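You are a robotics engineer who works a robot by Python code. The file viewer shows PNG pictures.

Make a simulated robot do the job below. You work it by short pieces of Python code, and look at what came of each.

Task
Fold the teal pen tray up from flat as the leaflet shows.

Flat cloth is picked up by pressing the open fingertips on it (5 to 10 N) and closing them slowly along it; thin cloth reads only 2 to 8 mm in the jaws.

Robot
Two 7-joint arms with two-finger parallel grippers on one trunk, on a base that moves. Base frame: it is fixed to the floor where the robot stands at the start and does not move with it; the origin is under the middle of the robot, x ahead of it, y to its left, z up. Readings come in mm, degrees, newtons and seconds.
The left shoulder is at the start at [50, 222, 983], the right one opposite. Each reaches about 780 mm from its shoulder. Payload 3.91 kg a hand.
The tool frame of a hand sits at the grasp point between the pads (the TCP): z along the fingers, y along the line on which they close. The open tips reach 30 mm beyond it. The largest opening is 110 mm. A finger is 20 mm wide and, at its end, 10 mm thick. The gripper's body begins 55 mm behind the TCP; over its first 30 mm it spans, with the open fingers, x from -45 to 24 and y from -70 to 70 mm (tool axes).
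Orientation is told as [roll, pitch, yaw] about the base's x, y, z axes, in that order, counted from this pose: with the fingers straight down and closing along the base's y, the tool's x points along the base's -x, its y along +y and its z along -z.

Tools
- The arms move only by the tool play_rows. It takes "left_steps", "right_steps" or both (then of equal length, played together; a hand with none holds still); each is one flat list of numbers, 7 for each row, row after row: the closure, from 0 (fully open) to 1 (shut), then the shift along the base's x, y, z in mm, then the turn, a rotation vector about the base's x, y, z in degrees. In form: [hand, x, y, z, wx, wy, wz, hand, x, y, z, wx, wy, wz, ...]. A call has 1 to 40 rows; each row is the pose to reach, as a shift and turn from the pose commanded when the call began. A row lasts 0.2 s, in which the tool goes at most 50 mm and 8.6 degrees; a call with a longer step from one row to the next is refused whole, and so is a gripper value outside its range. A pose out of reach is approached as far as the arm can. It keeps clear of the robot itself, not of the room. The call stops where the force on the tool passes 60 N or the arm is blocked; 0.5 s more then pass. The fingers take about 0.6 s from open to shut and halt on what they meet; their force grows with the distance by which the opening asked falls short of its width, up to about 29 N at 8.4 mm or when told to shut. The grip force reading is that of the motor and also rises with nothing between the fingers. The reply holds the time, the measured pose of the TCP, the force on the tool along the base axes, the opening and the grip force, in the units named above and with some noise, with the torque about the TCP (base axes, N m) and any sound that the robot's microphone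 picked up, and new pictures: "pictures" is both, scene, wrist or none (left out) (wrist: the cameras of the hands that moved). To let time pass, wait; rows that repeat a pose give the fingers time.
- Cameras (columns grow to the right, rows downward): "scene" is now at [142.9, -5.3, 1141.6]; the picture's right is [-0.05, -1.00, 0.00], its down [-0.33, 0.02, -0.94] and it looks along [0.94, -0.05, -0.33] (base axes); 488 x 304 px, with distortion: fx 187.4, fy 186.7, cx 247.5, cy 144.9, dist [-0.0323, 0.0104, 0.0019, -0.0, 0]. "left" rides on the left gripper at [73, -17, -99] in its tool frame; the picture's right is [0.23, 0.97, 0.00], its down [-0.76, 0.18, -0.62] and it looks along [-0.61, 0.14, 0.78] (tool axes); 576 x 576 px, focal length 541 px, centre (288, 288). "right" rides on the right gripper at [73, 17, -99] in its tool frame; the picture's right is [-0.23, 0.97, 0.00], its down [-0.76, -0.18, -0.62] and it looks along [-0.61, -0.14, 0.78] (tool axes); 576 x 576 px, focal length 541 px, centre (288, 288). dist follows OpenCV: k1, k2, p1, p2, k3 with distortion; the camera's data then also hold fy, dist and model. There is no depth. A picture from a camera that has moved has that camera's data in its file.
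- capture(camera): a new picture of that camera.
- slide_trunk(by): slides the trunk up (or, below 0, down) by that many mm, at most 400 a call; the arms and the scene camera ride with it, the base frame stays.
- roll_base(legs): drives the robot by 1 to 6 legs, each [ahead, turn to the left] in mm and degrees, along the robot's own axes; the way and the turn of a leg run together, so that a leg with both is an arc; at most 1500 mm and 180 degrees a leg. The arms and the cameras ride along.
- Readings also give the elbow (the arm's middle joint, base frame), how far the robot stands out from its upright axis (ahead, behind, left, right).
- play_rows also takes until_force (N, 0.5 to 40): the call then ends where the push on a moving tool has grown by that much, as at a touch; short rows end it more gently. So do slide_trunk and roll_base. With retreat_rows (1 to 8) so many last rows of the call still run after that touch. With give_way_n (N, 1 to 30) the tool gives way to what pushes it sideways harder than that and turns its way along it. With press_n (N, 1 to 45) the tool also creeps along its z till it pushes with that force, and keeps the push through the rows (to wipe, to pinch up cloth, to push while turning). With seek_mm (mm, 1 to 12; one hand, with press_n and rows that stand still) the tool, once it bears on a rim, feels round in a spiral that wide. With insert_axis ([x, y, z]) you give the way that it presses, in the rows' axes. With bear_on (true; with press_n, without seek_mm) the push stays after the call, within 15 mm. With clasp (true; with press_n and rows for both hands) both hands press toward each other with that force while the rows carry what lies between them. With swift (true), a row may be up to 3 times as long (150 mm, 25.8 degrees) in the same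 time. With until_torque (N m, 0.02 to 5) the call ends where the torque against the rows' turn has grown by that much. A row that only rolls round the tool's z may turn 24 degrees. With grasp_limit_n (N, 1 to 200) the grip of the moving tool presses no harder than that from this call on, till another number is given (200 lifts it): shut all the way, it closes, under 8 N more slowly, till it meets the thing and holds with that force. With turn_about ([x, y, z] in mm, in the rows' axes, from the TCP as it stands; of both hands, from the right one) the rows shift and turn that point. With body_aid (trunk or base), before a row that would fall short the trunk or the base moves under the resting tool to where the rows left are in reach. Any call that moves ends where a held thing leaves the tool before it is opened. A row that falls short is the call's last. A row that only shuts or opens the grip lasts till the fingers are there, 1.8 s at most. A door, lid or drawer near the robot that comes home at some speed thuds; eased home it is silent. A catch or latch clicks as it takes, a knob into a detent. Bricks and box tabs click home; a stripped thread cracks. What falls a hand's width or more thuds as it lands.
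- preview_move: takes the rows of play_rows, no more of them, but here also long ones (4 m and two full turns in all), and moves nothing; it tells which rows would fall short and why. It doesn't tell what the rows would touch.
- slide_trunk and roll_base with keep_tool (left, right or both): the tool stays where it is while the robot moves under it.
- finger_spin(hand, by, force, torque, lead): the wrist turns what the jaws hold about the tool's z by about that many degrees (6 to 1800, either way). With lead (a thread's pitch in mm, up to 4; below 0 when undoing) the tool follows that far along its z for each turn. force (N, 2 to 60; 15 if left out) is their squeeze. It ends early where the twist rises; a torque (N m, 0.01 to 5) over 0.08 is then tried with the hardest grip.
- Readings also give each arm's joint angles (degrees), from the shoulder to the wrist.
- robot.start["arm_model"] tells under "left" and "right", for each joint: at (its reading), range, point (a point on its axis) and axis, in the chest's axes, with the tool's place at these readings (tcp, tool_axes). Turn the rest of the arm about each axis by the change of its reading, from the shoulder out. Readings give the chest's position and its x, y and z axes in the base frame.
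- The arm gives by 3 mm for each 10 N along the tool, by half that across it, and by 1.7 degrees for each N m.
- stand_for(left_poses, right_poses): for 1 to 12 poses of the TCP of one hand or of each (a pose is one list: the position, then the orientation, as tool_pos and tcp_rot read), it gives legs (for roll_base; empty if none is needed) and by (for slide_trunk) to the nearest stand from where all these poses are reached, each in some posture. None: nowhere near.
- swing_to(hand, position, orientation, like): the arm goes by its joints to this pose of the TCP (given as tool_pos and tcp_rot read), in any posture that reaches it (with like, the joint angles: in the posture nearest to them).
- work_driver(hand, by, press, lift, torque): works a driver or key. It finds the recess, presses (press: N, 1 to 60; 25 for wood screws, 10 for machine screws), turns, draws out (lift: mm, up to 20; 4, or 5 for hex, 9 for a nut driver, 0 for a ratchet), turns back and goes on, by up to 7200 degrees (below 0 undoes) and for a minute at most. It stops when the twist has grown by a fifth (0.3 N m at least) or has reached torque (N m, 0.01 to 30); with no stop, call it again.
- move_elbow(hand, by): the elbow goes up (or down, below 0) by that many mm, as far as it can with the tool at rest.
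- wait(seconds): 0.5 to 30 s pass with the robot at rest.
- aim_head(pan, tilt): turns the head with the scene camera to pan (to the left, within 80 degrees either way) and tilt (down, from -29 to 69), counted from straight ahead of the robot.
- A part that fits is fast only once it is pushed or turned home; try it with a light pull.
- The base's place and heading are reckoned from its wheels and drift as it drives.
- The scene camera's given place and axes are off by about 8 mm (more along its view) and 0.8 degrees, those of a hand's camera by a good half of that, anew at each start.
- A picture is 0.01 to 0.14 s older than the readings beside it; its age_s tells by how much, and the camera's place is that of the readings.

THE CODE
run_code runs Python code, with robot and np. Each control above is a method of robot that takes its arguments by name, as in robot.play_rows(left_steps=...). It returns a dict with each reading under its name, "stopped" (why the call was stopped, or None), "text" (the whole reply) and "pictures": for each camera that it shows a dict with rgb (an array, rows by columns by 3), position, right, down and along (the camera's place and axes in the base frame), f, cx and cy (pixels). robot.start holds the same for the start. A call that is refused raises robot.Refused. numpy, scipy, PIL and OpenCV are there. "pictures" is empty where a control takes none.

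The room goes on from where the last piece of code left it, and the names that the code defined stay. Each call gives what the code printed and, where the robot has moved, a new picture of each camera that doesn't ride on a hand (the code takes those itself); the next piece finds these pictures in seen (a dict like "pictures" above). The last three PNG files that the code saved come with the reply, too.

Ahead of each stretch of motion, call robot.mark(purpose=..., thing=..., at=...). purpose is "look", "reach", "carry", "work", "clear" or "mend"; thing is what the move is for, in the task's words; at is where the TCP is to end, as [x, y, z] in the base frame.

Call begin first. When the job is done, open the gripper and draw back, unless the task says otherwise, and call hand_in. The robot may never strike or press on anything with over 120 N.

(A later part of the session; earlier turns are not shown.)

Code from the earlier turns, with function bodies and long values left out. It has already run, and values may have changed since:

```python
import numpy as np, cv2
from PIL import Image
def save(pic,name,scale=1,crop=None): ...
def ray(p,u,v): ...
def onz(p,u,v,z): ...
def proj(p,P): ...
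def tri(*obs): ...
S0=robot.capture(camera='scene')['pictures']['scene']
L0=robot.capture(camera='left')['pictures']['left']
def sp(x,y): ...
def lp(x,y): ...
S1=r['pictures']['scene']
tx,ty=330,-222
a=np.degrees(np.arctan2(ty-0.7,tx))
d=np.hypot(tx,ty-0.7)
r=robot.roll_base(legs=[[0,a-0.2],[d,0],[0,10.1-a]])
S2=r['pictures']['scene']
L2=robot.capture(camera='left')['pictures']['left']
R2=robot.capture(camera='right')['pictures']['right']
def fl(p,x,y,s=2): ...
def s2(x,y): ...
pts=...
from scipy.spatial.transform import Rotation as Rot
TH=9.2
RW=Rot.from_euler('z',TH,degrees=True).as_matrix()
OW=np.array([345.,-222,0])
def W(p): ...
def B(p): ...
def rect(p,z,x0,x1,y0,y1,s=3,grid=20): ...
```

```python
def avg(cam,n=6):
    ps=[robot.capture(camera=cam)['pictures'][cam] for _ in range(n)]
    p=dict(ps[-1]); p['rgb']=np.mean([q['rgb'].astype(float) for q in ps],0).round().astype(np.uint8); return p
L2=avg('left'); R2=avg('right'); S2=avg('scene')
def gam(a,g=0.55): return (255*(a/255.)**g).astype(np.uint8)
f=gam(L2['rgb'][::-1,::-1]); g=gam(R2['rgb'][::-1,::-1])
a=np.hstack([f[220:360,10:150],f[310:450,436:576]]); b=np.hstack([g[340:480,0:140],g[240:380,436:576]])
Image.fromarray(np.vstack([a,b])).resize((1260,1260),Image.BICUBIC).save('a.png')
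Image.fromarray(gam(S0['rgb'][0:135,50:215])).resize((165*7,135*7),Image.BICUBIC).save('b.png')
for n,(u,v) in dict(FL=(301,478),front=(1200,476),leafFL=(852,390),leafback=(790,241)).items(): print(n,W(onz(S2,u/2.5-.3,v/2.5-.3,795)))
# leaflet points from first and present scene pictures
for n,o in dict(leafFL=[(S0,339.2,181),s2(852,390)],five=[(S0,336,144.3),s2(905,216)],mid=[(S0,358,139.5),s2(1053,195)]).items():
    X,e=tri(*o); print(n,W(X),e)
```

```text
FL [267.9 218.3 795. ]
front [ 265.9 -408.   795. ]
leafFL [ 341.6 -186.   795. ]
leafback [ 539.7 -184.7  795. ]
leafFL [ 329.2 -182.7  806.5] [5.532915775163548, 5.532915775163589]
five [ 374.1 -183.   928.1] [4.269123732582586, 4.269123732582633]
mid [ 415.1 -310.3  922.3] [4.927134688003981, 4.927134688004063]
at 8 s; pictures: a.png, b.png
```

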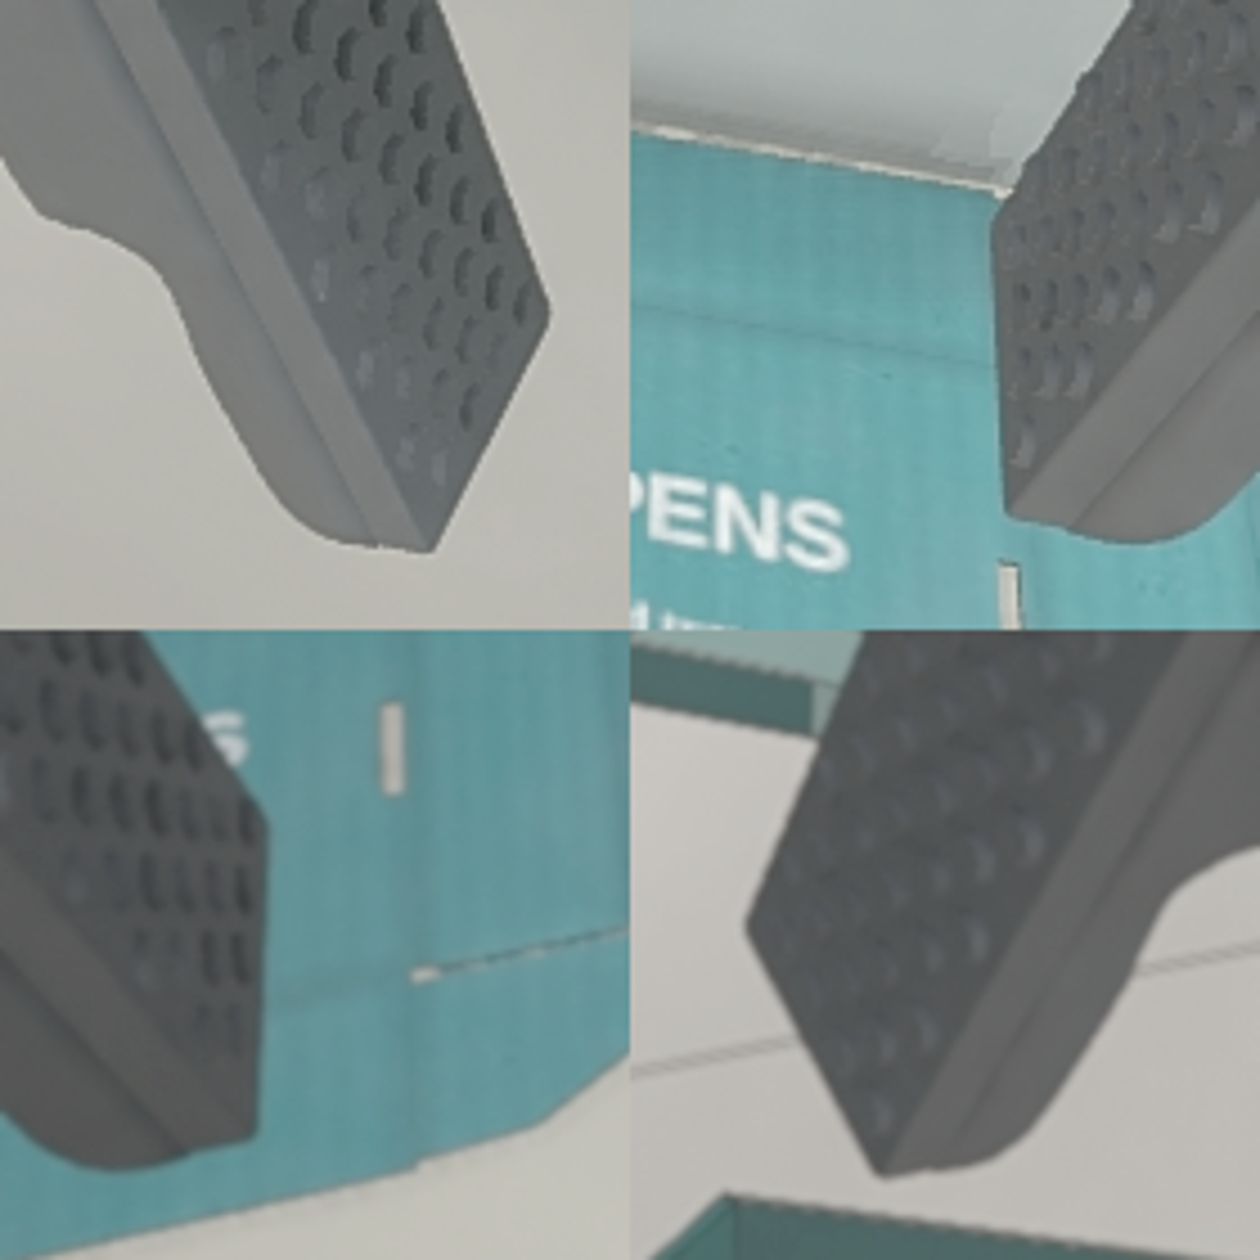

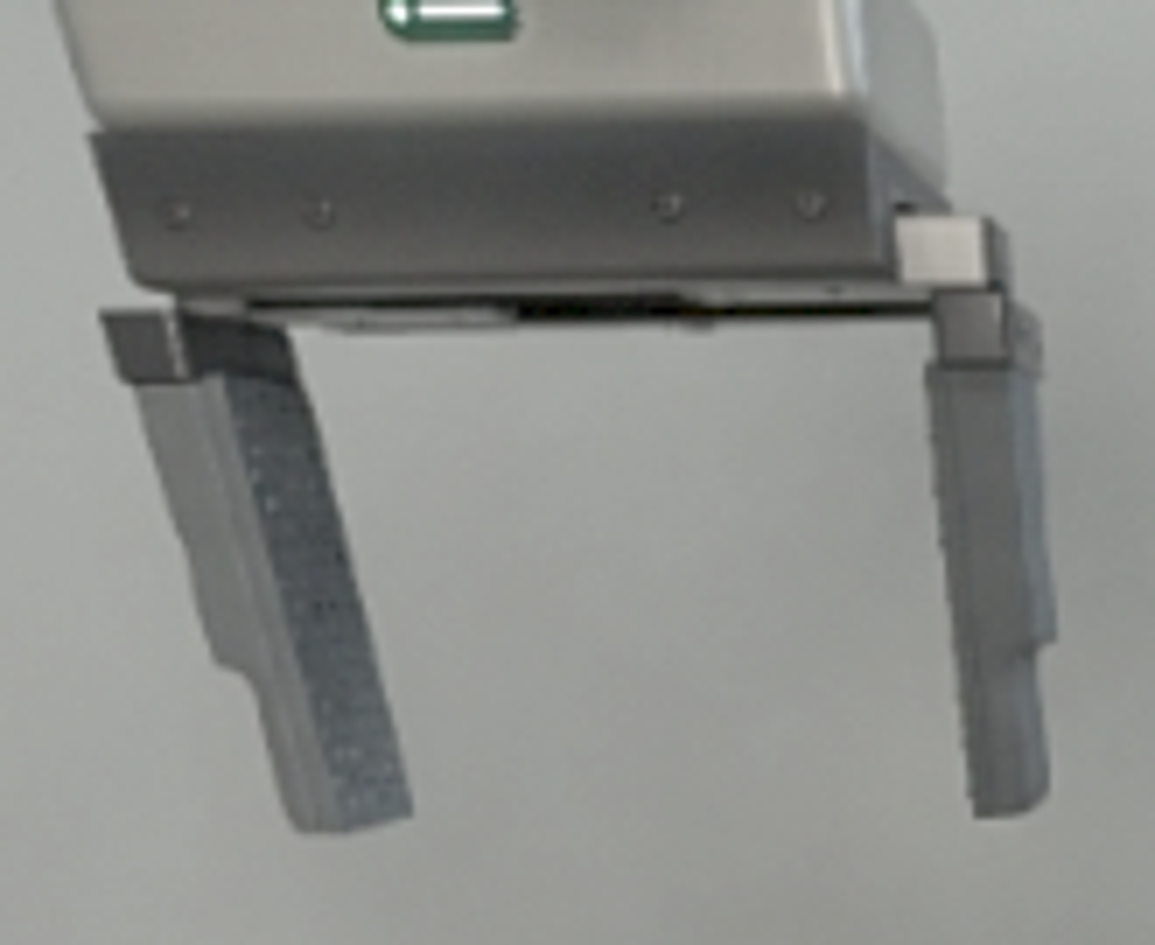

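```python
def onY(p,u,v,Y):
    o,d=ray(p,u,v); o=W(o); d=d@RW; return o+d*(Y-o[1])/d[1]
print('leaf edge',onY(S2,915/2.5,0,-185),onY(S2,852/2.5,390/2.5,-185),onY(S0,324,98.5,-185),onY(S0,339.2,181,-185))
RZ0=np.diag([-1.,1,-1])
ST={}
def upd(r):
    ST['r']=r
    for h in('left','right'):
        ST[h]=(W(r[h+'_tool_pos']),RW.T@Rot.from_euler('xyz',r[h+'_tcp_rot'],degrees=True).as_matrix()@RZ0)
    return r
def ori(yaw=0,pitch=0,roll=0):
    # yaw about Z first, then lean: pitch>0 fingers point forward(+X); roll>0 fingers point left(+Y)
    return (Rot.from_euler('x',roll,degrees=True)*Rot.from_euler('y',-pitch,degrees=True)*Rot.from_euler('z',yaw,degrees=True)).as_matrix()@RZ0
def tcp(tip,R,off=(0,0,30)): return np.array(tip,float)-R@np.array(off,float)
def tip(h,off=(0,0,30)): return ST[h][0]+ST[h][1]@np.array(off,float)
def clo(o): return float(np.clip(1-o/110.,0,1))
def row(P0,P,o):
    return [clo(o)]+list(RW@(P[0]-P0[0]))+list(RW@Rot.from_matrix(P[1]@P0[1].T).as_rotvec(degrees=True))
def show(r,hands=('left','right')):
    print('t',r['time'],'stopped',r['stopped'])
    for h in hands:
        e=Rot.from_matrix(ST[h][1]@RZ0).as_euler('xyz',degrees=True)
        print(h,'tip',tip(h),'rpy',e,'F',np.array(r[h+'_wrist_force'])@RW,'T',np.round(np.array(r[h+'_wrist_torque'])@RW,2).tolist(),'open',r[h+'_opening'],'grip',r[h+'_gripper_force'],'elbow',W(r[h+'_elbow']),'j',r[h+'_joint angles'])
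    known=('time','left_','right_','trunk travel','robot x','stands out','chest ','head pan')
    for l in r['text'].split('\n'):
        if not l.startswith(known): print('  >>',l)
upd(robot.capture(camera='scene')) if 'left_tool_pos' in robot.capture(camera='scene') else print('no readings in capture')
def prev(L=None,R=None):
    kw={}
    if L: kw['left_steps']=[float(x) for P,o in L for x in row(ST['left'],P,o)]
    if R: kw['right_steps']=[float(x) for P,o in R for x in row(ST['right'],P,o)]
    return robot.preview_move(**kw)
print(robot.capture(camera='scene')['text'])
```

```text
leaf edge [ 473.7 -185.  1019.5] [ 339.2 -185.   797.2] [ 474.8 -185.  1074.3] [ 323.4 -185.   807.7]
no readings in capture
taken
at 8 s; pictures: none, as the robot has not moved
```

```python
upd(r0:= {'left_tool_pos':[705.3,-45.3,1122.0],'left_tcp_rot':[-0.1,0,9.1],'right_tool_pos':[660.7,-349.9,1137.5],'right_tcp_rot':[0.1,0,9.0]})
print(ST['left'][0],ST['right'][0])
def P(t,yaw=0,pitch=0,roll=0,off=(0,0,30)):
    R=ori(yaw,pitch,roll); return (tcp(t,R,off),R)
ZT=797
q=prev(R=[(P((450,-40,900),pitch=25),70),(P((524,-35,ZT),pitch=25),70),(P((400,90,ZT),pitch=25),70)])
print(q)
q=prev(L=[(P((300,240,900)),0),(P((300,240,900)),0),(P((290,240,780),pitch=20),0),(P((370,240,830),pitch=20),0),(P((510,240,780),pitch=-20),0),(P((430,240,830),pitch=-20),0)],
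       R=[(P((524,-35,ZT),pitch=25),70)]+[(P((400,90,ZT),pitch=25),70)]*5)
print(q)
```

```text
[ 383.9  116.8 1122. ] [ 291.2 -176.7 1137.5]
{'stopped': None, 'text': 'every row is in reach', 'every row is in reach': '', 'pictures': {}}
{'stopped': None, 'text': 'left hand would fall short: row 3, 4 (row 3: joint 4 at its end (1 is at the shoulder); short by 57.0 mm and 10.0 degrees; another posture of the arm reaches the last pose; with body_aid the robot looks for a place from which the rows are in reach)', 'left hand would fall short': 'row 3, 4 (row 3: joint 4 at its end (1 is at the shoulder); short by 57.0 mm and 10.0 degrees; another posture of the arm reaches the last pose; with body_aid the robot looks for a place from which the rows are in reach)', 'pictures': {}}
at 8 s; pictures: scene
```

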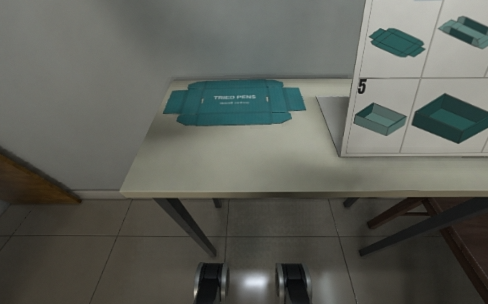

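```python
from scipy.optimize import least_squares
corn={'left':[((-10,55,30),(132.2,289.8)),((10,55,30),(106.0,342.7)),((-10,-55,30),(516.7,360.7)),((10,-55,30),(519.6,424.2))],
      'right':[((-10,55,30),(59.8,383.6)),((10,55,30),(56.9,452)),((-10,-55,30),(461.8,306)),((10,-55,30),(491.6,361.6))]}
for h,p in(('left',L2),('right',R2)):
    t,R=ST[h]
    print(h,'cam in tool',R.T@(W(p['position'])-t), [np.round(R.T@RW.T@p[k],3).tolist() for k in('right','down','along')])
    for c,uv in corn[h]:
        print(c,np.round(575.5-np.array(uv),1),proj(p,B(t+R@np.array(c,float)))[0])
q=prev(L=[(P((310,290,900),pitch=20),0),(P((310,290,900),pitch=20),0),(P((305,238,780),pitch=20),0),(P((375,238,820),pitch=20),0),(P((375,238,880),pitch=0),0),(P((525,238,860),pitch=-20),0),(P((525,238,780),pitch=-20),0),(P((455,238,820),pitch=-20),0)],
       R=[(P((524,-35,ZT)),80)]+[(P((415,85,ZT)),80)]*7)
print(q['text'])
```

```text
left cam in tool [  70.9  -18.4 -100.2] [[0.227, 0.974, 0.001], [-0.761, 0.177, -0.624], [-0.608, 0.141, 0.781]]
(-10, 55, 30) [443.3 285.7] [466.6 265.5]
(10, 55, 30) [469.5 232.8] [497.6 208.5]
(-10, -55, 30) [ 58.8 214.8] [ 88.  190.8]
(10, -55, 30) [ 55.9 151.3] [ 88.2 120.3]
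right cam in tool [ 72.5  17.7 -98.9] [[-0.228, 0.974, 0.001], [-0.761, -0.177, -0.624], [-0.607, -0.143, 0.781]]
(-10, 55, 30) [515.7 191.9] [493.3 198.1]
(10, 55, 30) [518.6 123.5] [493.6 128.1]
(-10, -55, 30) [113.7 269.5] [114.2 272.3]
(10, -55, 30) [ 83.9 213.9] [ 83.5 215.8]
left hand would fall short: row 3 (row 3: joint 4 at its end (1 is at the shoulder); short by 103.0 mm and 0.0 degrees; another posture of the arm reaches the last pose; with body_aid the robot looks for a place from which the rows are in reach)
at 8 s; pictures: scene
```

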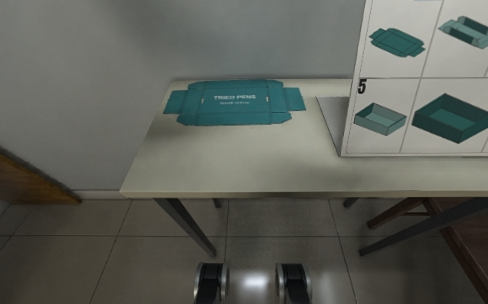

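```python
robot.mark(purpose='reach',thing='teal pen tray blank',at=B([291,-177,1137]).tolist())
r=upd(robot.slide_trunk(by=120,keep_tool='both')); show(r); print(r['chest position'],r['robot x, y, heading'])
q=prev(L=[(P((310,290,900),pitch=20),0),(P((310,290,900),pitch=20),0),(P((305,238,780),pitch=20),0),(P((375,238,820),pitch=20),0),(P((375,238,880),pitch=0),0),(P((525,238,860),pitch=-20),0),(P((525,238,780),pitch=-20),0),(P((455,238,820),pitch=-20),0)],
       R=[(P((524,-35,ZT)),80)]+[(P((415,85,ZT)),80)]*7)
print(q['text'])
S3=avg('scene'); L3=avg('left',3); R3=avg('right',3); save(S3,'a.png',2.5)
for h,p in(('left',L3),('right',R3)):
    t,R=ST[h]
    print(h,'cam in tool',R.T@(W(p['position'])-t), [np.round(R.T@RW.T@p[k],3).tolist() for k in('right','down','along')])
```

```text
t 10.1 stopped None
left tip [ 385.2  117.1 1092. ] rpy [-0.1  0.  -0.1] F [0.3 0.6 0.1] T [-0.03, -0.04, -0.02] open 109.9 grip 0.0 elbow [ 259.   370.3 1252.8] j [126.0, 33.9, -95.4, 99.6, -57.9, 99.5, -112.9]
right tip [ 292.2 -177.1 1106.2] rpy [ 0.1  0.  -0.2] F [-0.3 -0.6 -0.2] T [-0.02, -0.01, 0.0] open 110.2 grip 0.1 elbow [ 177.5 -434.2 1266.9] j [142.5, 49.1, -101.8, 118.8, -46.7, 98.9, -110.5]
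[343.7, -221.9, 1103.8] [342.2, -218.7, 9.4]
left hand would fall short: row 1, 2, 3 (row 1: joint 4 at its end (1 is at the shoulder); short by 48.0 mm and 3.0 degrees; another posture of the arm reaches the last pose; with body_aid the robot looks for a place from which the rows are in reach)
left cam in tool [ 74.3 -16.2 -97.7] [[0.228, 0.974, -0.002], [-0.762, 0.178, -0.622], [-0.606, 0.143, 0.783]]
right cam in tool [  71.5   19.1 -100.5] [[-0.226, 0.974, 0.002], [-0.761, -0.175, -0.624], [-0.608, -0.143, 0.781]]
at 10 s; pictures: scene, a.png
```

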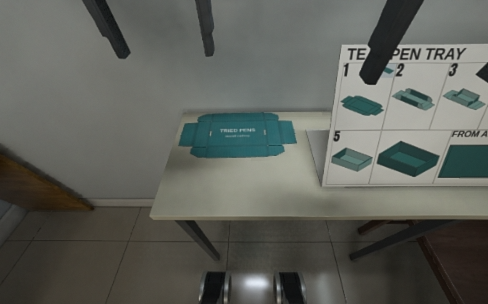

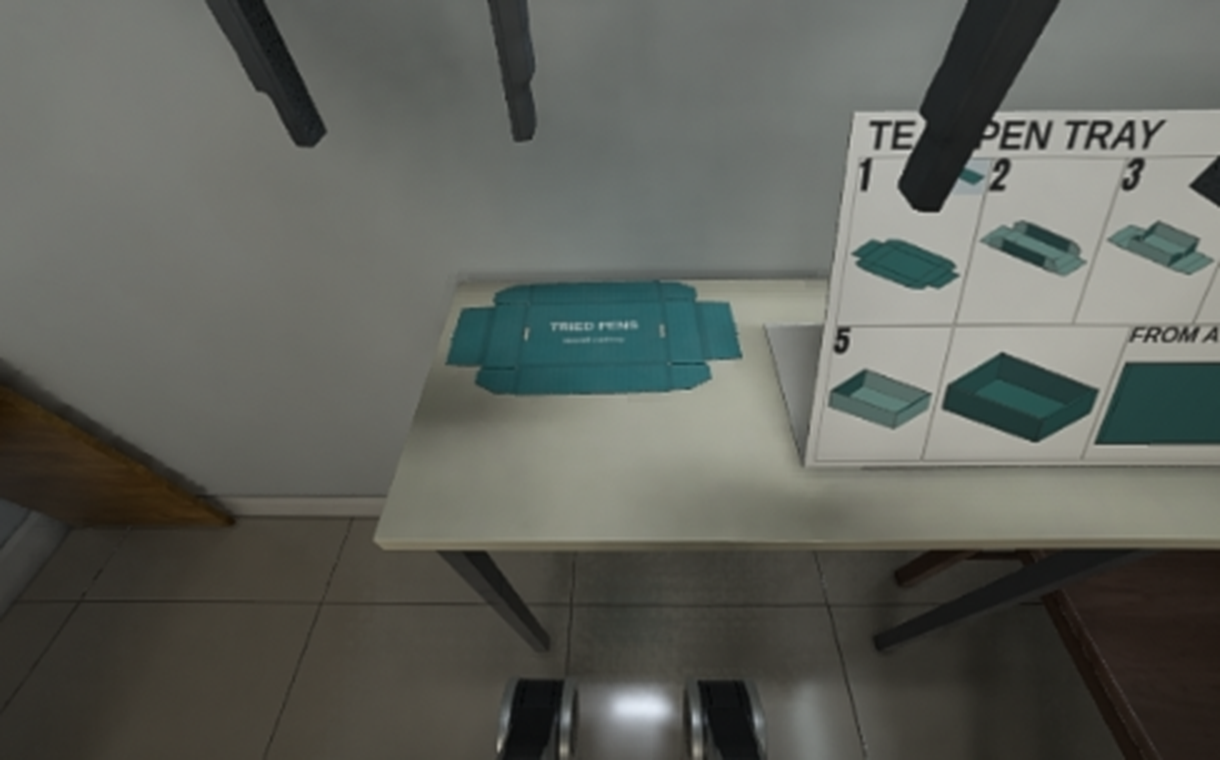

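```python
AM=robot.start['arm_model']
def fk(h,q):
    m=AM[h]; pts=np.array(m['point'],float); ax=np.array(m['axis'],float); T=np.array(m['tcp'],float); A=np.array(m['tool_axes'],float).T
    pts=pts.copy(); ax=ax.copy()
    for i in range(7):
        Rr=Rot.from_rotvec(ax[i]/np.linalg.norm(ax[i])*np.radians(q[i]-m['at'][i])).as_matrix(); c=pts[i].copy()
        pts[i+1:]=(pts[i+1:]-c)@Rr.T+c; ax[i+1:]=ax[i+1:]@Rr.T; T=Rr@(T-c)+c; A=Rr@A
    return pts,T,A
for j4 in(100,120,130,140,144):
    q=list(AM['left']['at']); q[3]=j4; p_,T,A=fk('left',q); print(j4,np.linalg.norm(p_[5]-p_[1]))
for i in range(4): print(W(robot.capture(camera='left')['pictures']['left']['position']))
for X,pt in((305,20),(320,20),(320,15),(320,10),(335,20),(335,15)):
    q=prev(L=[(P((X,240,860),pitch=pt),0),(P((X,238,780),pitch=pt),0),(P((X+20,238,805),pitch=pt),0),(P((X+70,238,820),pitch=pt),0),(P((X+70,238,880),pitch=0),0),(P((X+220,238,860),pitch=-pt),0),(P((X+220,238,780),pitch=-pt),0),(P((X+150,238,820),pitch=-pt),0)],
       R=[(P((524,-35,ZT)),80)]+[(P((X+110,85,ZT)),80)]*7)
    print(X,pt,q['text'][:200])
```

```text
100 407.12288704072876
120 327.53946817733606
130 283.86114366999186
140 238.0331404230412
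144 219.17915726771406
[ 310.9  101.2 1219.7]
[ 310.9  101.2 1219.7]
[ 310.9  101.2 1219.7]
[ 310.9  101.2 1219.7]
305 20 left hand would fall short: row 1, 2, 3 (row 1: joint 4 at its end (1 is at the shoulder); short by 69.0 mm and 5.0 degrees; another posture of the arm reaches the last pose; with body_aid the robot l
320 20 left hand would fall short: row 1, 2 (row 1: joint 4 at its end (1 is at the shoulder); short by 47.0 mm and 3.0 degrees; another posture of the arm reaches the last pose; with body_aid the robot look
320 15 every row is in reach
320 10 every row is in reach
335 20 left hand would fall short: row 1, 7 (row 1: joint 4 at its end (1 is at the shoulder); short by 11.0 mm and 1.0 degrees; another posture of the arm reaches the last pose; with body_aid the robot look
335 15 every row is in reach
at 10 s; pictures: scene
```

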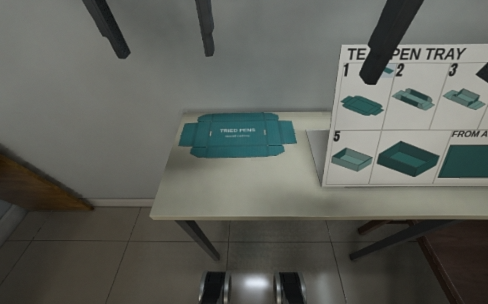

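```python
from scipy.interpolate import PchipInterpolator
CMD={}; OPN={'left':110.,'right':110.}
def path(h,wps,n=None,v=35.,w=6.5,start=None):
    # wps: list of (pose, opening); smooth path from the present pose
    P0=start or CMD.get(h) or ST[h]
    Ps=[P0]+[p for p,o in wps]; Os=[OPN[h]]+[o for p,o in wps]
    pos=np.array([p[0] for p in Ps]); rv=np.array([Rot.from_matrix(p[1]@P0[1].T).as_rotvec(degrees=True) for p in Ps])
    seg=np.maximum.reduce([np.linalg.norm(np.diff(pos,axis=0),axis=1)/v,[np.degrees(Rot.from_matrix(b[1]@a[1].T).magnitude())/w for a,b in zip(Ps,Ps[1:])],np.abs(np.diff(Os))/40.,np.full(len(wps),0.2)])
    s=np.r_[0,np.cumsum(seg)]
    if n is None: n=int(np.ceil(s[-1]*1.15))+1
    t=np.arange(1,n+1)/n; t=t-0.2*np.sin(2*np.pi*t)/(2*np.pi)*1.2; t=t*s[-1]
    f=PchipInterpolator(s,np.c_[pos,rv,Os])(t)
    return [((x[:3],Rot.from_rotvec(x[3:6],degrees=True).as_matrix()@P0[1]),x[6]) for x in f]
def play(L=None,R=None,quiet=False,**kw):
    n=max(len(x) for x in(L,R) if x)
    for h,X in(('left',L),('right',R)):
        if X:
            X=list(X)+[X[-1]]*(n-len(X)); P0=CMD.get(h) or ST[h]
            kw[h+'_steps']=[float(x) for Pp,o in X for x in row(P0,Pp,o)]
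    r=upd(robot.play_rows(**kw))
    for h,X in(('left',L),('right',R)):
        if X:
            OPN[h]=X[-1][1]
            CMD[h]=X[-1][0] if (r['stopped'] is None and 'press_n' not in kw and 'give_way_n' not in kw) else None
    if not quiet: show(r)
    return r
def both(Lw,Rw,**k):
    n=max(len(path('left',Lw,**k)),len(path('right',Rw,**k)))
    return path('left',Lw,n=n),path('right',Rw,n=n)
def flip(p,name,s=2): Image.fromarray(p['rgb'][::-1,::-1]).resize((int(576*s),)*2,Image.LANCZOS).save(name)
VIEWS=[]
def look(cams=('scene','left','right'),n=3):
    out={}
    for c in cams:
        p=avg(c,n); p['cam']=c
        if c!='scene': p['tool']=ST[c]
        out[c]=p
    VIEWS.append(out); return out
for p,c in((L3,'left'),(R3,'right'),(S3,'scene')):
    p['cam']=c
    if c!='scene': p['tool']=ST[c]
VIEWS.append({'left':L3,'right':R3,'scene':S3})
Lr,Rr=both([(P((350,215,980),pitch=8),40),(P((325,240,875),pitch=15),0)],[(P((400,-70,980)),95),(P((520,-36,850)),80)])
print(len(Lr),prev(Lr,Rr)['text'])
robot.mark(purpose='reach',thing='teal pen tray blank',at=B(Rr[-1][0][0]).tolist())
r=play(Lr,Rr)
V=look(); flip(V['left'],'a.png',1.5); flip(V['right'],'b.png',1.5); save(V['scene'],'c.png',2.5)
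```

```text
14 every row is in reach
t 13.3 stopped None
left tip [325.6 238.  876.5] rpy [  0.2 -14.6  -0.3] F [-0.4 -0.2  0. ] T [0.02, -0.0, -0.03] open 0.0 grip 22.6 elbow [ 155.6  499.9 1131.8] j [109.4, 72.4, -114.7, 143.6, -105.7, 77.2, -107.3]
right tip [520.2 -34.  849.3] rpy [-0.2  0.2  0.3] F [1.1 0.  0.8] T [0.01, -0.01, 0.0] open 80.1 grip 0.0 elbow [ 343.6 -245.7 1151.8] j [100.8, 7.5, -116.3, 67.0, -69.5, 72.4, -126.7]
  >> left joints allow a turn about the tool's z of: [60.0, -280.0]
  >> right joints allow a turn about the tool's z of: [310.0, -40.0]
at 13 s; pictures: scene, a.png, b.png, c.png
```

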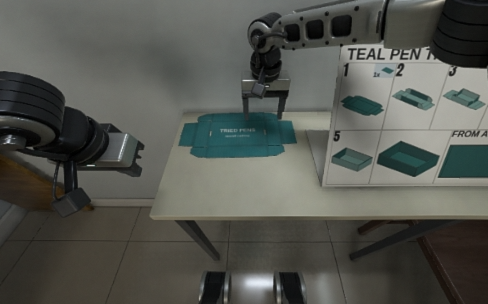

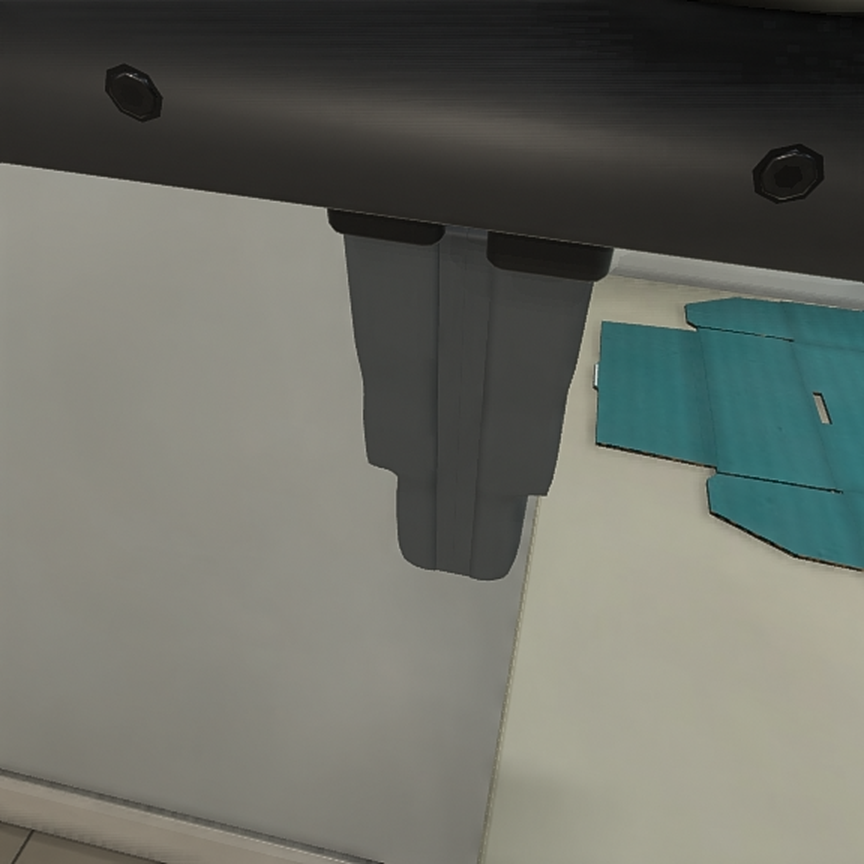

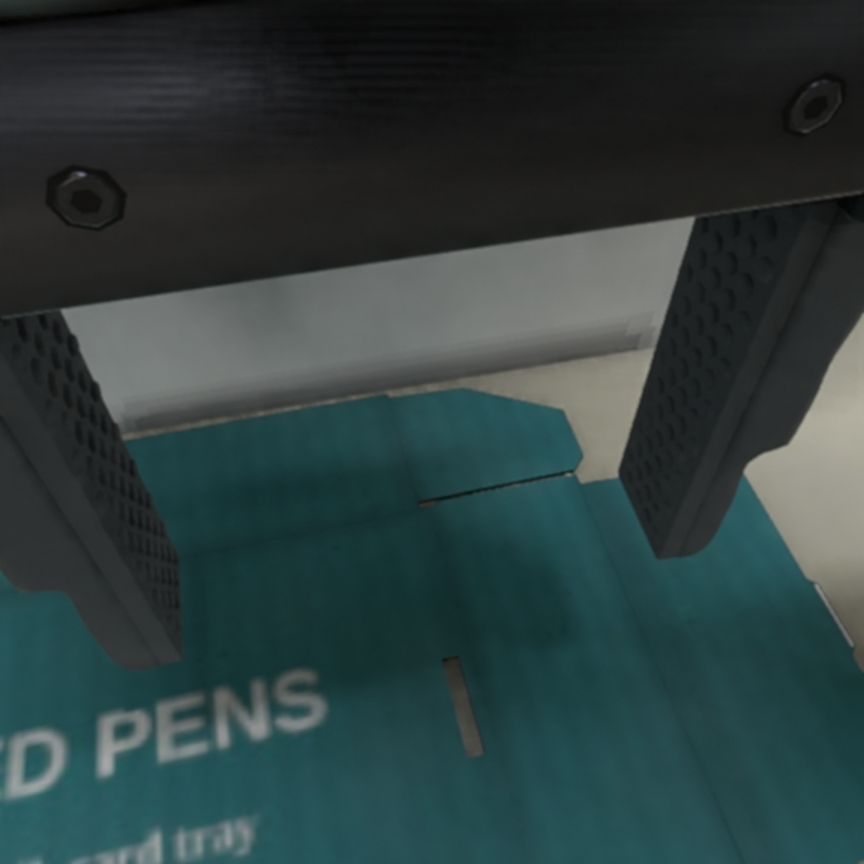

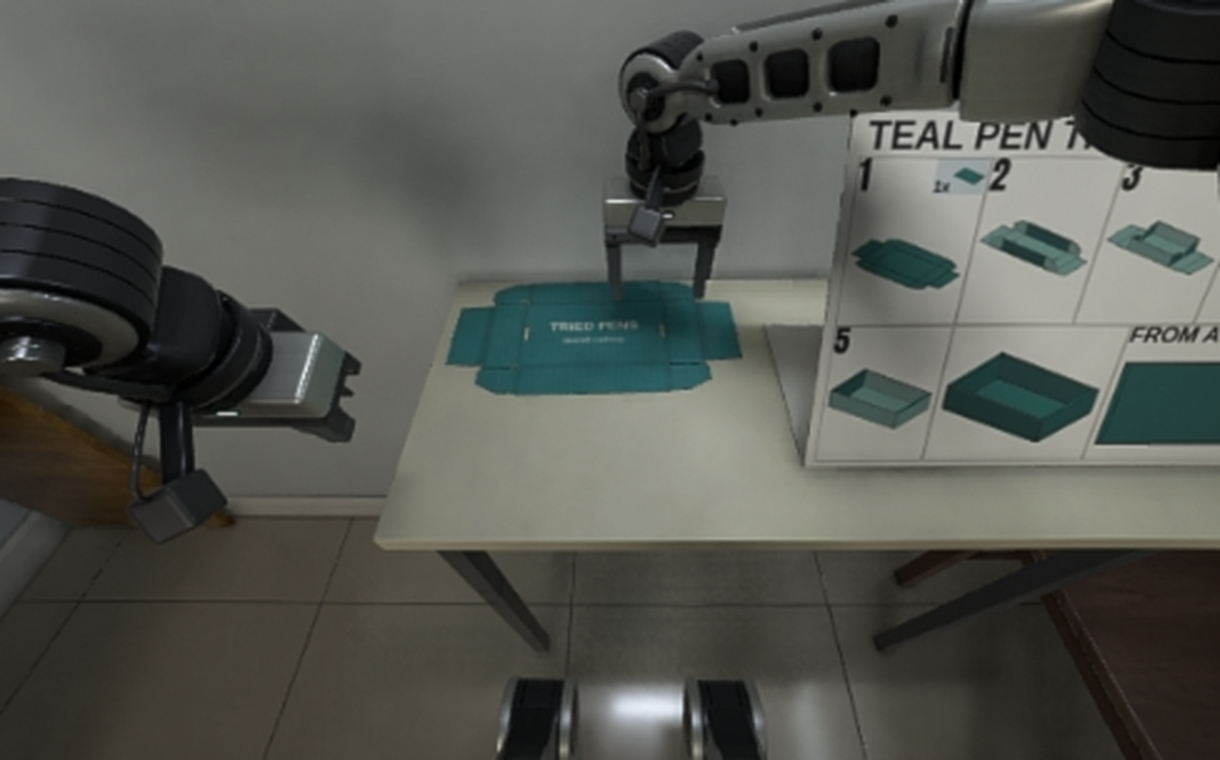

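```python
MOUNT={'left':(np.array([73,-17,-99.]),np.array([[0.2275,0.9738,0],[-0.7615,0.1779,-0.6233],[-0.607,0.1418,0.782]])),
       'right':(np.array([73,17,-99.]),np.array([[-0.2275,0.9738,0],[-0.7615,-0.1779,-0.6233],[-0.607,-0.1418,0.782]]))}
L2['cam']='left';R2['cam']='right';S2['cam']='scene'
CAL={c:np.zeros(6) for c in('left','right','scene')}
def cal(p,C=None):
    c=(C or CAL)[p['cam']]; A=np.array([p['right'],p['down'],p['along']],float).T
    q=dict(p); q['position']=np.array(p['position'])+A@c[:3]; A=A@Rot.from_rotvec(c[3:],degrees=True).as_matrix()
    q['right'],q['down'],q['along']=A.T; return q
def toolcam(h,C=None):
    t,A=MOUNT[h]; return cal(dict(cam=h,position=t,right=A[0],down=A[1],along=A[2],f=540.7,cx=288.,cy=288.),C)
def uf(x,y,s): return np.array([576-x/s,576-y/s])-0.5
def us(x,y,s=2.5): return np.array([x/s,y/s])-0.5
# name: (kind, sx, sy)
OBS=[]
def add(p,f,s,items):
    for k,sx,sy,x,y in items: OBS.append((p,k,sx,sy,f(x,y,s)))
add(L2,uf,2,[('slot',0,1,641,822),('slot',0,-1,1041,896),('in',1,1,467,696),('in',-1,1,409,886),('w',-1,1,596,1046),('w',-1,-1,1065,1142),('w',1,1,667,646),('e1',-1,1,543,1026),('e2',-1,1,485,973),('e1',1,1,623,643),('e2',1,1,562,659),('sl',-1,1,612,942),('sl',1,1,655,715),('sl',-1,-1,1059,1031)])
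add(R2,uf,2,[('slot',0,-1,174,733),('in',1,-1,355,617),('in',-1,-1,378,777),('w',-1,-1,187,919),('w',1,-1,177,579),('e1',-1,-1,243,898),('e2',-1,-1,297,853),('e1',1,-1,218,576),('e2',1,-1,270,590),('sl',-1,-1,184,834),('sl',1,-1,178,641)])
add(V['left'],uf,1.5,[('in',1,1,603,322),('in',-1,1,596,443),('slot',0,1,822,408),('e1',-1,1,797,556),('e2',-1,1,710,513),('e1',1,1,737,298),('e2',1,1,688,304),('sl',-1,1,841,491),('sl',1,1,794,340)])
add(V['right'],uf,1.5,[('slot',0,-1,463,707),('w',1,-1,388,395),('e1',1,-1,464,388),('e2',1,-1,565,409),('sl',1,-1,419,505)])
add(S3,us,2.5,[('slot',0,1,527,333),('slot',0,-1,662,330),('in',1,1,462,308),('in',-1,1,446,365),('in',1,-1,730,302),('in',-1,-1,742,358)])
add(S2,us,2.5,[('slot',0,1,506,252),('slot',0,-1,668,248),('in',1,1,431,227),('in',-1,1,406,284),('in',1,-1,749,219),('in',-1,-1,765,276)])
FOBS=[(h,c,uf(*uv,1)) for h in corn for c,uv in corn[h]]+[('right',c,uf(*uv,1.5)) for c,uv in [((-10,-40,30),(620,472)),((10,-40,30),(657,559)),((10,40,30),(181,660)),((-10,40,30),(178,553))]]
EXTRA=[]  # (picture, W point, pixel, weight)
K=['slot','in','w','e1','e2','sl']; D0=np.array([[0,83],[47,175],[93,86],[91,108],[76,133],[53,86]],float)
def BA(zprior=(797,10)):
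    def un(x):
        C={'left':x[0:6],'right':x[6:12],'scene':x[12:18]}; return C,x[18:22],x[22:34].reshape(6,2),x[34:37]
    def res(x):
        C,b,D,fo=un(x); o=[]
        Rb=Rot.from_euler('z',b[3],degrees=True).as_matrix()
        for p,k,sx,sy,uv in OBS:
            d=D[K.index(k)]; X=b[:3]+Rb@np.array([sx*d[0],sy*d[1],0])
            o+=list((proj(cal(p,C),B(X))[0]-uv)/(0.6 if p['cam']=='scene' else 1.2))
        for h,c,uv in FOBS:
            c=np.array(c,float)+[np.sign(c[0])*fo[0],np.sign(c[1])*fo[1],fo[2]]
            o+=list((proj(toolcam(h,C),c)[0]-uv)/1.0)
        for p,X,uv,w in EXTRA: o+=list((proj(cal(p,C),B(X))[0]-uv)*w)
        for c in C: o+=list(C[c][:3]/(7 if c=='scene' else 4.5))+list(C[c][3:]/(0.8 if c=='scene' else .5))
        o+=[(b[2]-zprior[0])/zprior[1],D[0,0]]+list(fo/np.array([.7,1,.4]))
        return np.array(o)
    s=least_squares(res,np.r_[np.zeros(18),520,32,797,1,D0.ravel(),0,0,0]); C,b,D,fo=un(s.x)
    print('rms',np.sqrt(np.mean(s.fun**2)),'max',np.abs(s.fun).max()); print({k:np.round(v,2).tolist() for k,v in C.items()}); print('blank',b,'fo',fo); print(dict(zip(K,np.round(D,1).tolist())))
    return C,b,D
C,b,D=BA()
```

```text
rms 0.6269659696483427 max 2.2649769523761734
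{'left': [5.38, -3.07, -0.01, 0.49, 0.05, 0.47], 'right': [-2.04, -0.7, 7.62, -0.29, -0.02, -0.27], 'scene': [-0.47, 0.29, 5.98, -0.68, -1.13, 0.03]}
blank [512.   39.5 796.2   1.3] fo [-0.6  0.3  0. ]
{'slot': [-0.0, 81.2], 'in': [46.2, 169.8], 'w': [91.7, 84.1], 'e1': [89.0, 105.6], 'e2': [74.5, 131.1], 'sl': [52.7, 84.3]}
at 13 s; pictures: none, as the robot has not moved
```

```python
CAL.update(C)
robot.mark(purpose='reach',thing='teal pen tray blank',at=B([513.5,-30,826]).tolist())
r=play(R=path('right',[(P((513.5,-30,812)),80)],v=25),quiet=True)
r=play(R=[(P((513.5,-30,z)),80) for z in np.arange(809,783,-3)],until_force=5)
V=look(('right',)); flip(V['right'],'b.png',1.5)
```

```text
t 16.0 stopped stopped in row 6 (right hand): the force on the tool changed by as much as was asked; the commanded pose now lies on the row's line, as far along as the tool got
left tip [326.1 238.9 876.8] rpy [  0.2 -14.6  -0.3] F [-0.1 -0.5 -0.6] T [0.02, -0.01, 0.04] open 0.0 grip 22.6 elbow [ 155.5  500.2 1134.8] j [109.5, 72.4, -114.6, 143.5, -105.6, 77.2, -107.4]
right tip [513.8 -28.5 802.7] rpy [-0.1  0.1  0.2] F [-0.2 -0.4  1.5] T [0.07, 0.03, 0.03] open 80.1 grip 0.2 elbow [ 346.6 -237.2 1124.2] j [96.0, 6.3, -118.0, 66.8, -72.7, 67.9, -124.7]
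  >> right joints allow a turn about the tool's z of: [310.0, -50.0]
  >> stopped in row 6 (right hand): the force on the tool changed by as much as was asked; the commanded pose now lies on the row's line, as far along as the tool got
at 16 s; pictures: scene, b.png
```

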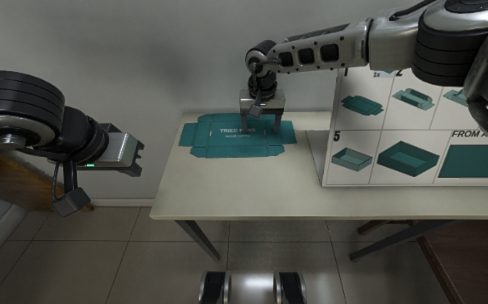

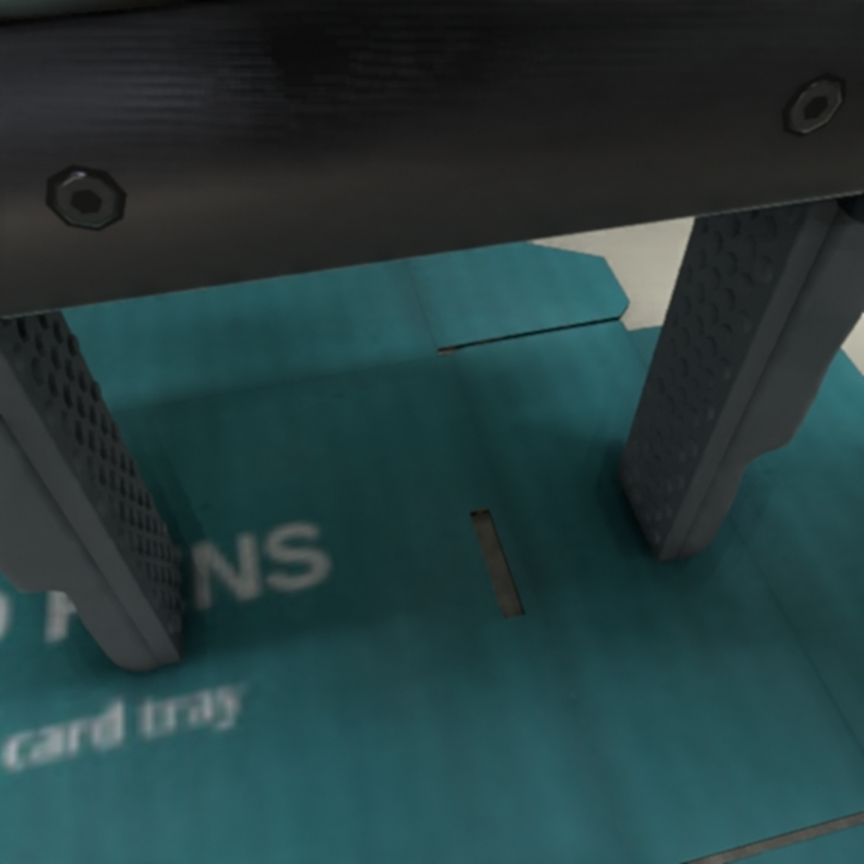

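```python
add(V['right'],uf,1.5,[('slot',0,-1,497,563),('e2',1,-1,603,258),('sl',1,-1,438,351)])
C,b,D=BA((803,0.5)); CAL.update(C)
Lp=VIEWS[1]['left']
for x,y in((540,497),(486,862)): print(W(onz(cal(Lp),*uf(x,y,1.5),801.5)))
for x,y in((468,601),(274,1150)): print(W(onz(cal(L2),*uf(x,y,2),801.5)))
for x,y in((375,540),(459,281)): print(W(onz(cal(S3),*us(x,y),801.5)))
Image.fromarray(rect(cal(Lp),802,380,620,80,260,s=4,grid=10)).save('a.png')
Image.fromarray(rect(cal(V['right']),803,450,620,-120,50,s=6,grid=10)).save('b.png')
```

```text
rms 0.8540165199732466 max 3.549712688057525
{'left': [5.22, -1.88, -5.42, 0.51, 0.2, 0.3], 'right': [-2.09, 0.41, 2.6, -0.3, -0.02, -0.3], 'scene': [0.09, -0.57, 1.05, -0.64, -1.21, -0.12]}
blank [509.2  39.8 801.2   1.5] fo [-0.3  1.9 -0.7]
{'slot': [0.0, 81.1], 'in': [46.2, 169.7], 'w': [91.5, 84.1], 'e1': [89.1, 105.6], 'e2': [74.5, 131.2], 'sl': [53.0, 84.2]}
[421.7 225.2 801.5]
[300.1 223.2 801.5]
[603.3 225.6 801.5]
[356.8 224.2 801.5]
[259.2 221.4 801.5]
[603.4 226.  801.5]
at 16 s; pictures: a.png, b.png
```

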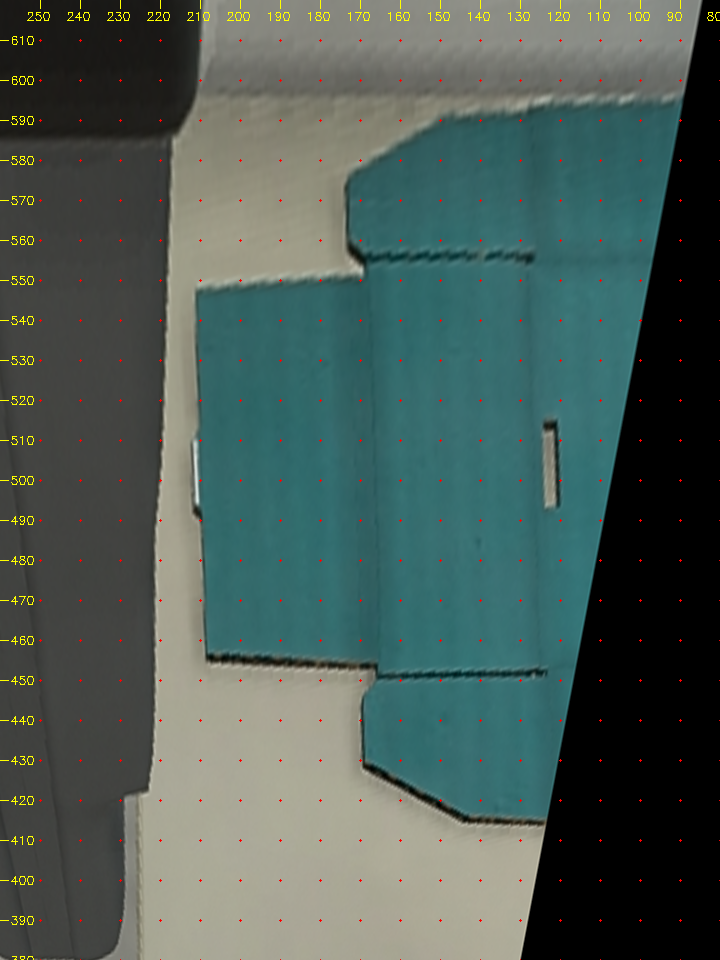

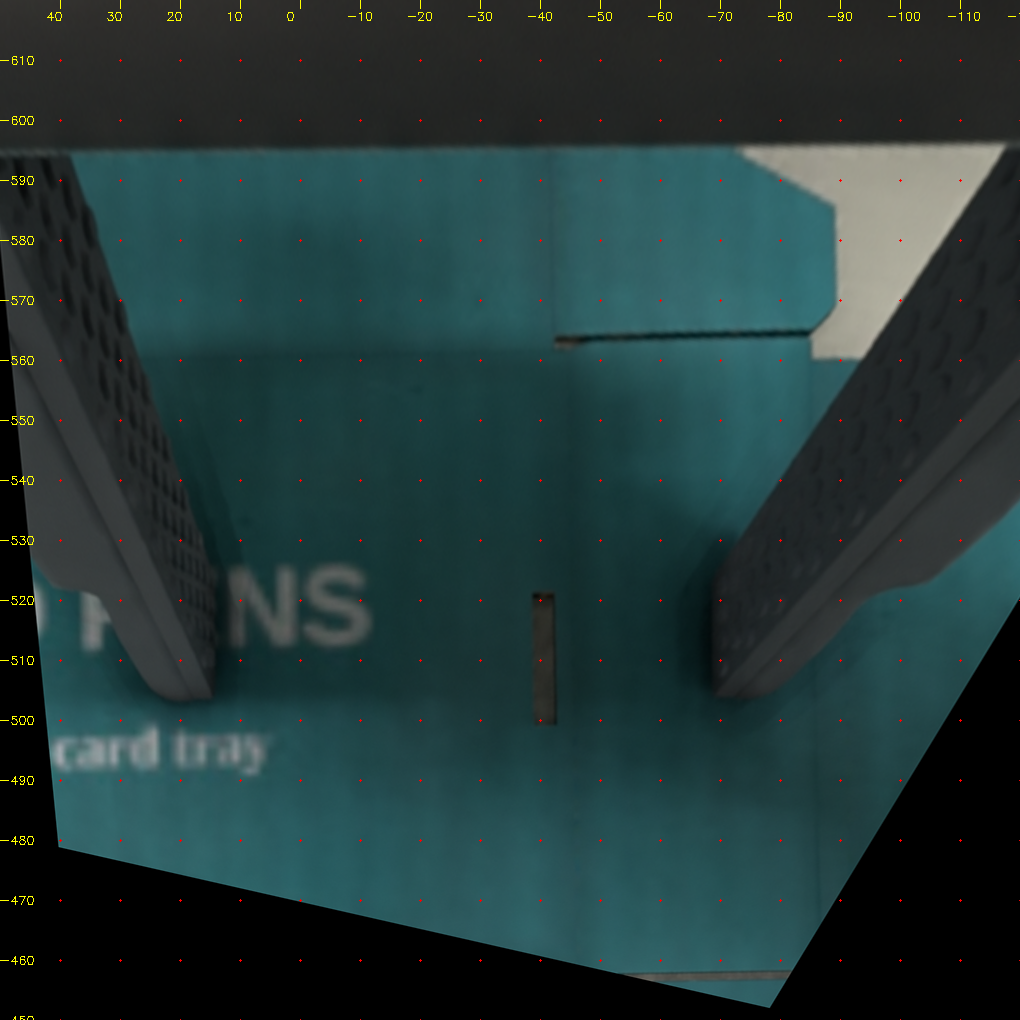

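```python
t0=tip('right')
Pg=P((439,89,t0[2]),yaw=-1.2)
robot.mark(purpose='carry',thing='teal pen tray blank',at=B(Pg[0]).tolist())
rows=[(ST['right'],80)]+path('right',[(Pg,80)],v=16)
r=play(R=rows,press_n=10,bear_on=True)
V=look(); flip(V['left'],'a.png',1.5); flip(V['right'],'b.png',1.5); save(V['scene'],'c.png',4,(120,90,360,260))
```

```text
t 19.0 stopped None
left tip [325.9 238.7 877. ] rpy [  0.2 -14.6  -0.3] F [0.6 0.3 0.5] T [0.04, -0.01, 0.0] open 0.0 grip 22.4 elbow [ 154.4  497.3 1132.4] j [109.5, 72.4, -114.6, 143.5, -105.6, 77.2, -107.4]
right tip [439.6  88.4 803.1] rpy [ 0.  -0.4 -1.1] F [ 3.  -3.  10.1] T [-0.01, 0.03, 0.03] open 80.2 grip 0.3 elbow [ 338.3 -161.8 1123.6] j [96.1, -8.2, -115.8, 69.2, -74.3, 67.7, -106.1]
  >> right joints allow a turn about the tool's z of: [270.0, -60.0]
at 19 s; pictures: scene, a.png, b.png, c.png
```

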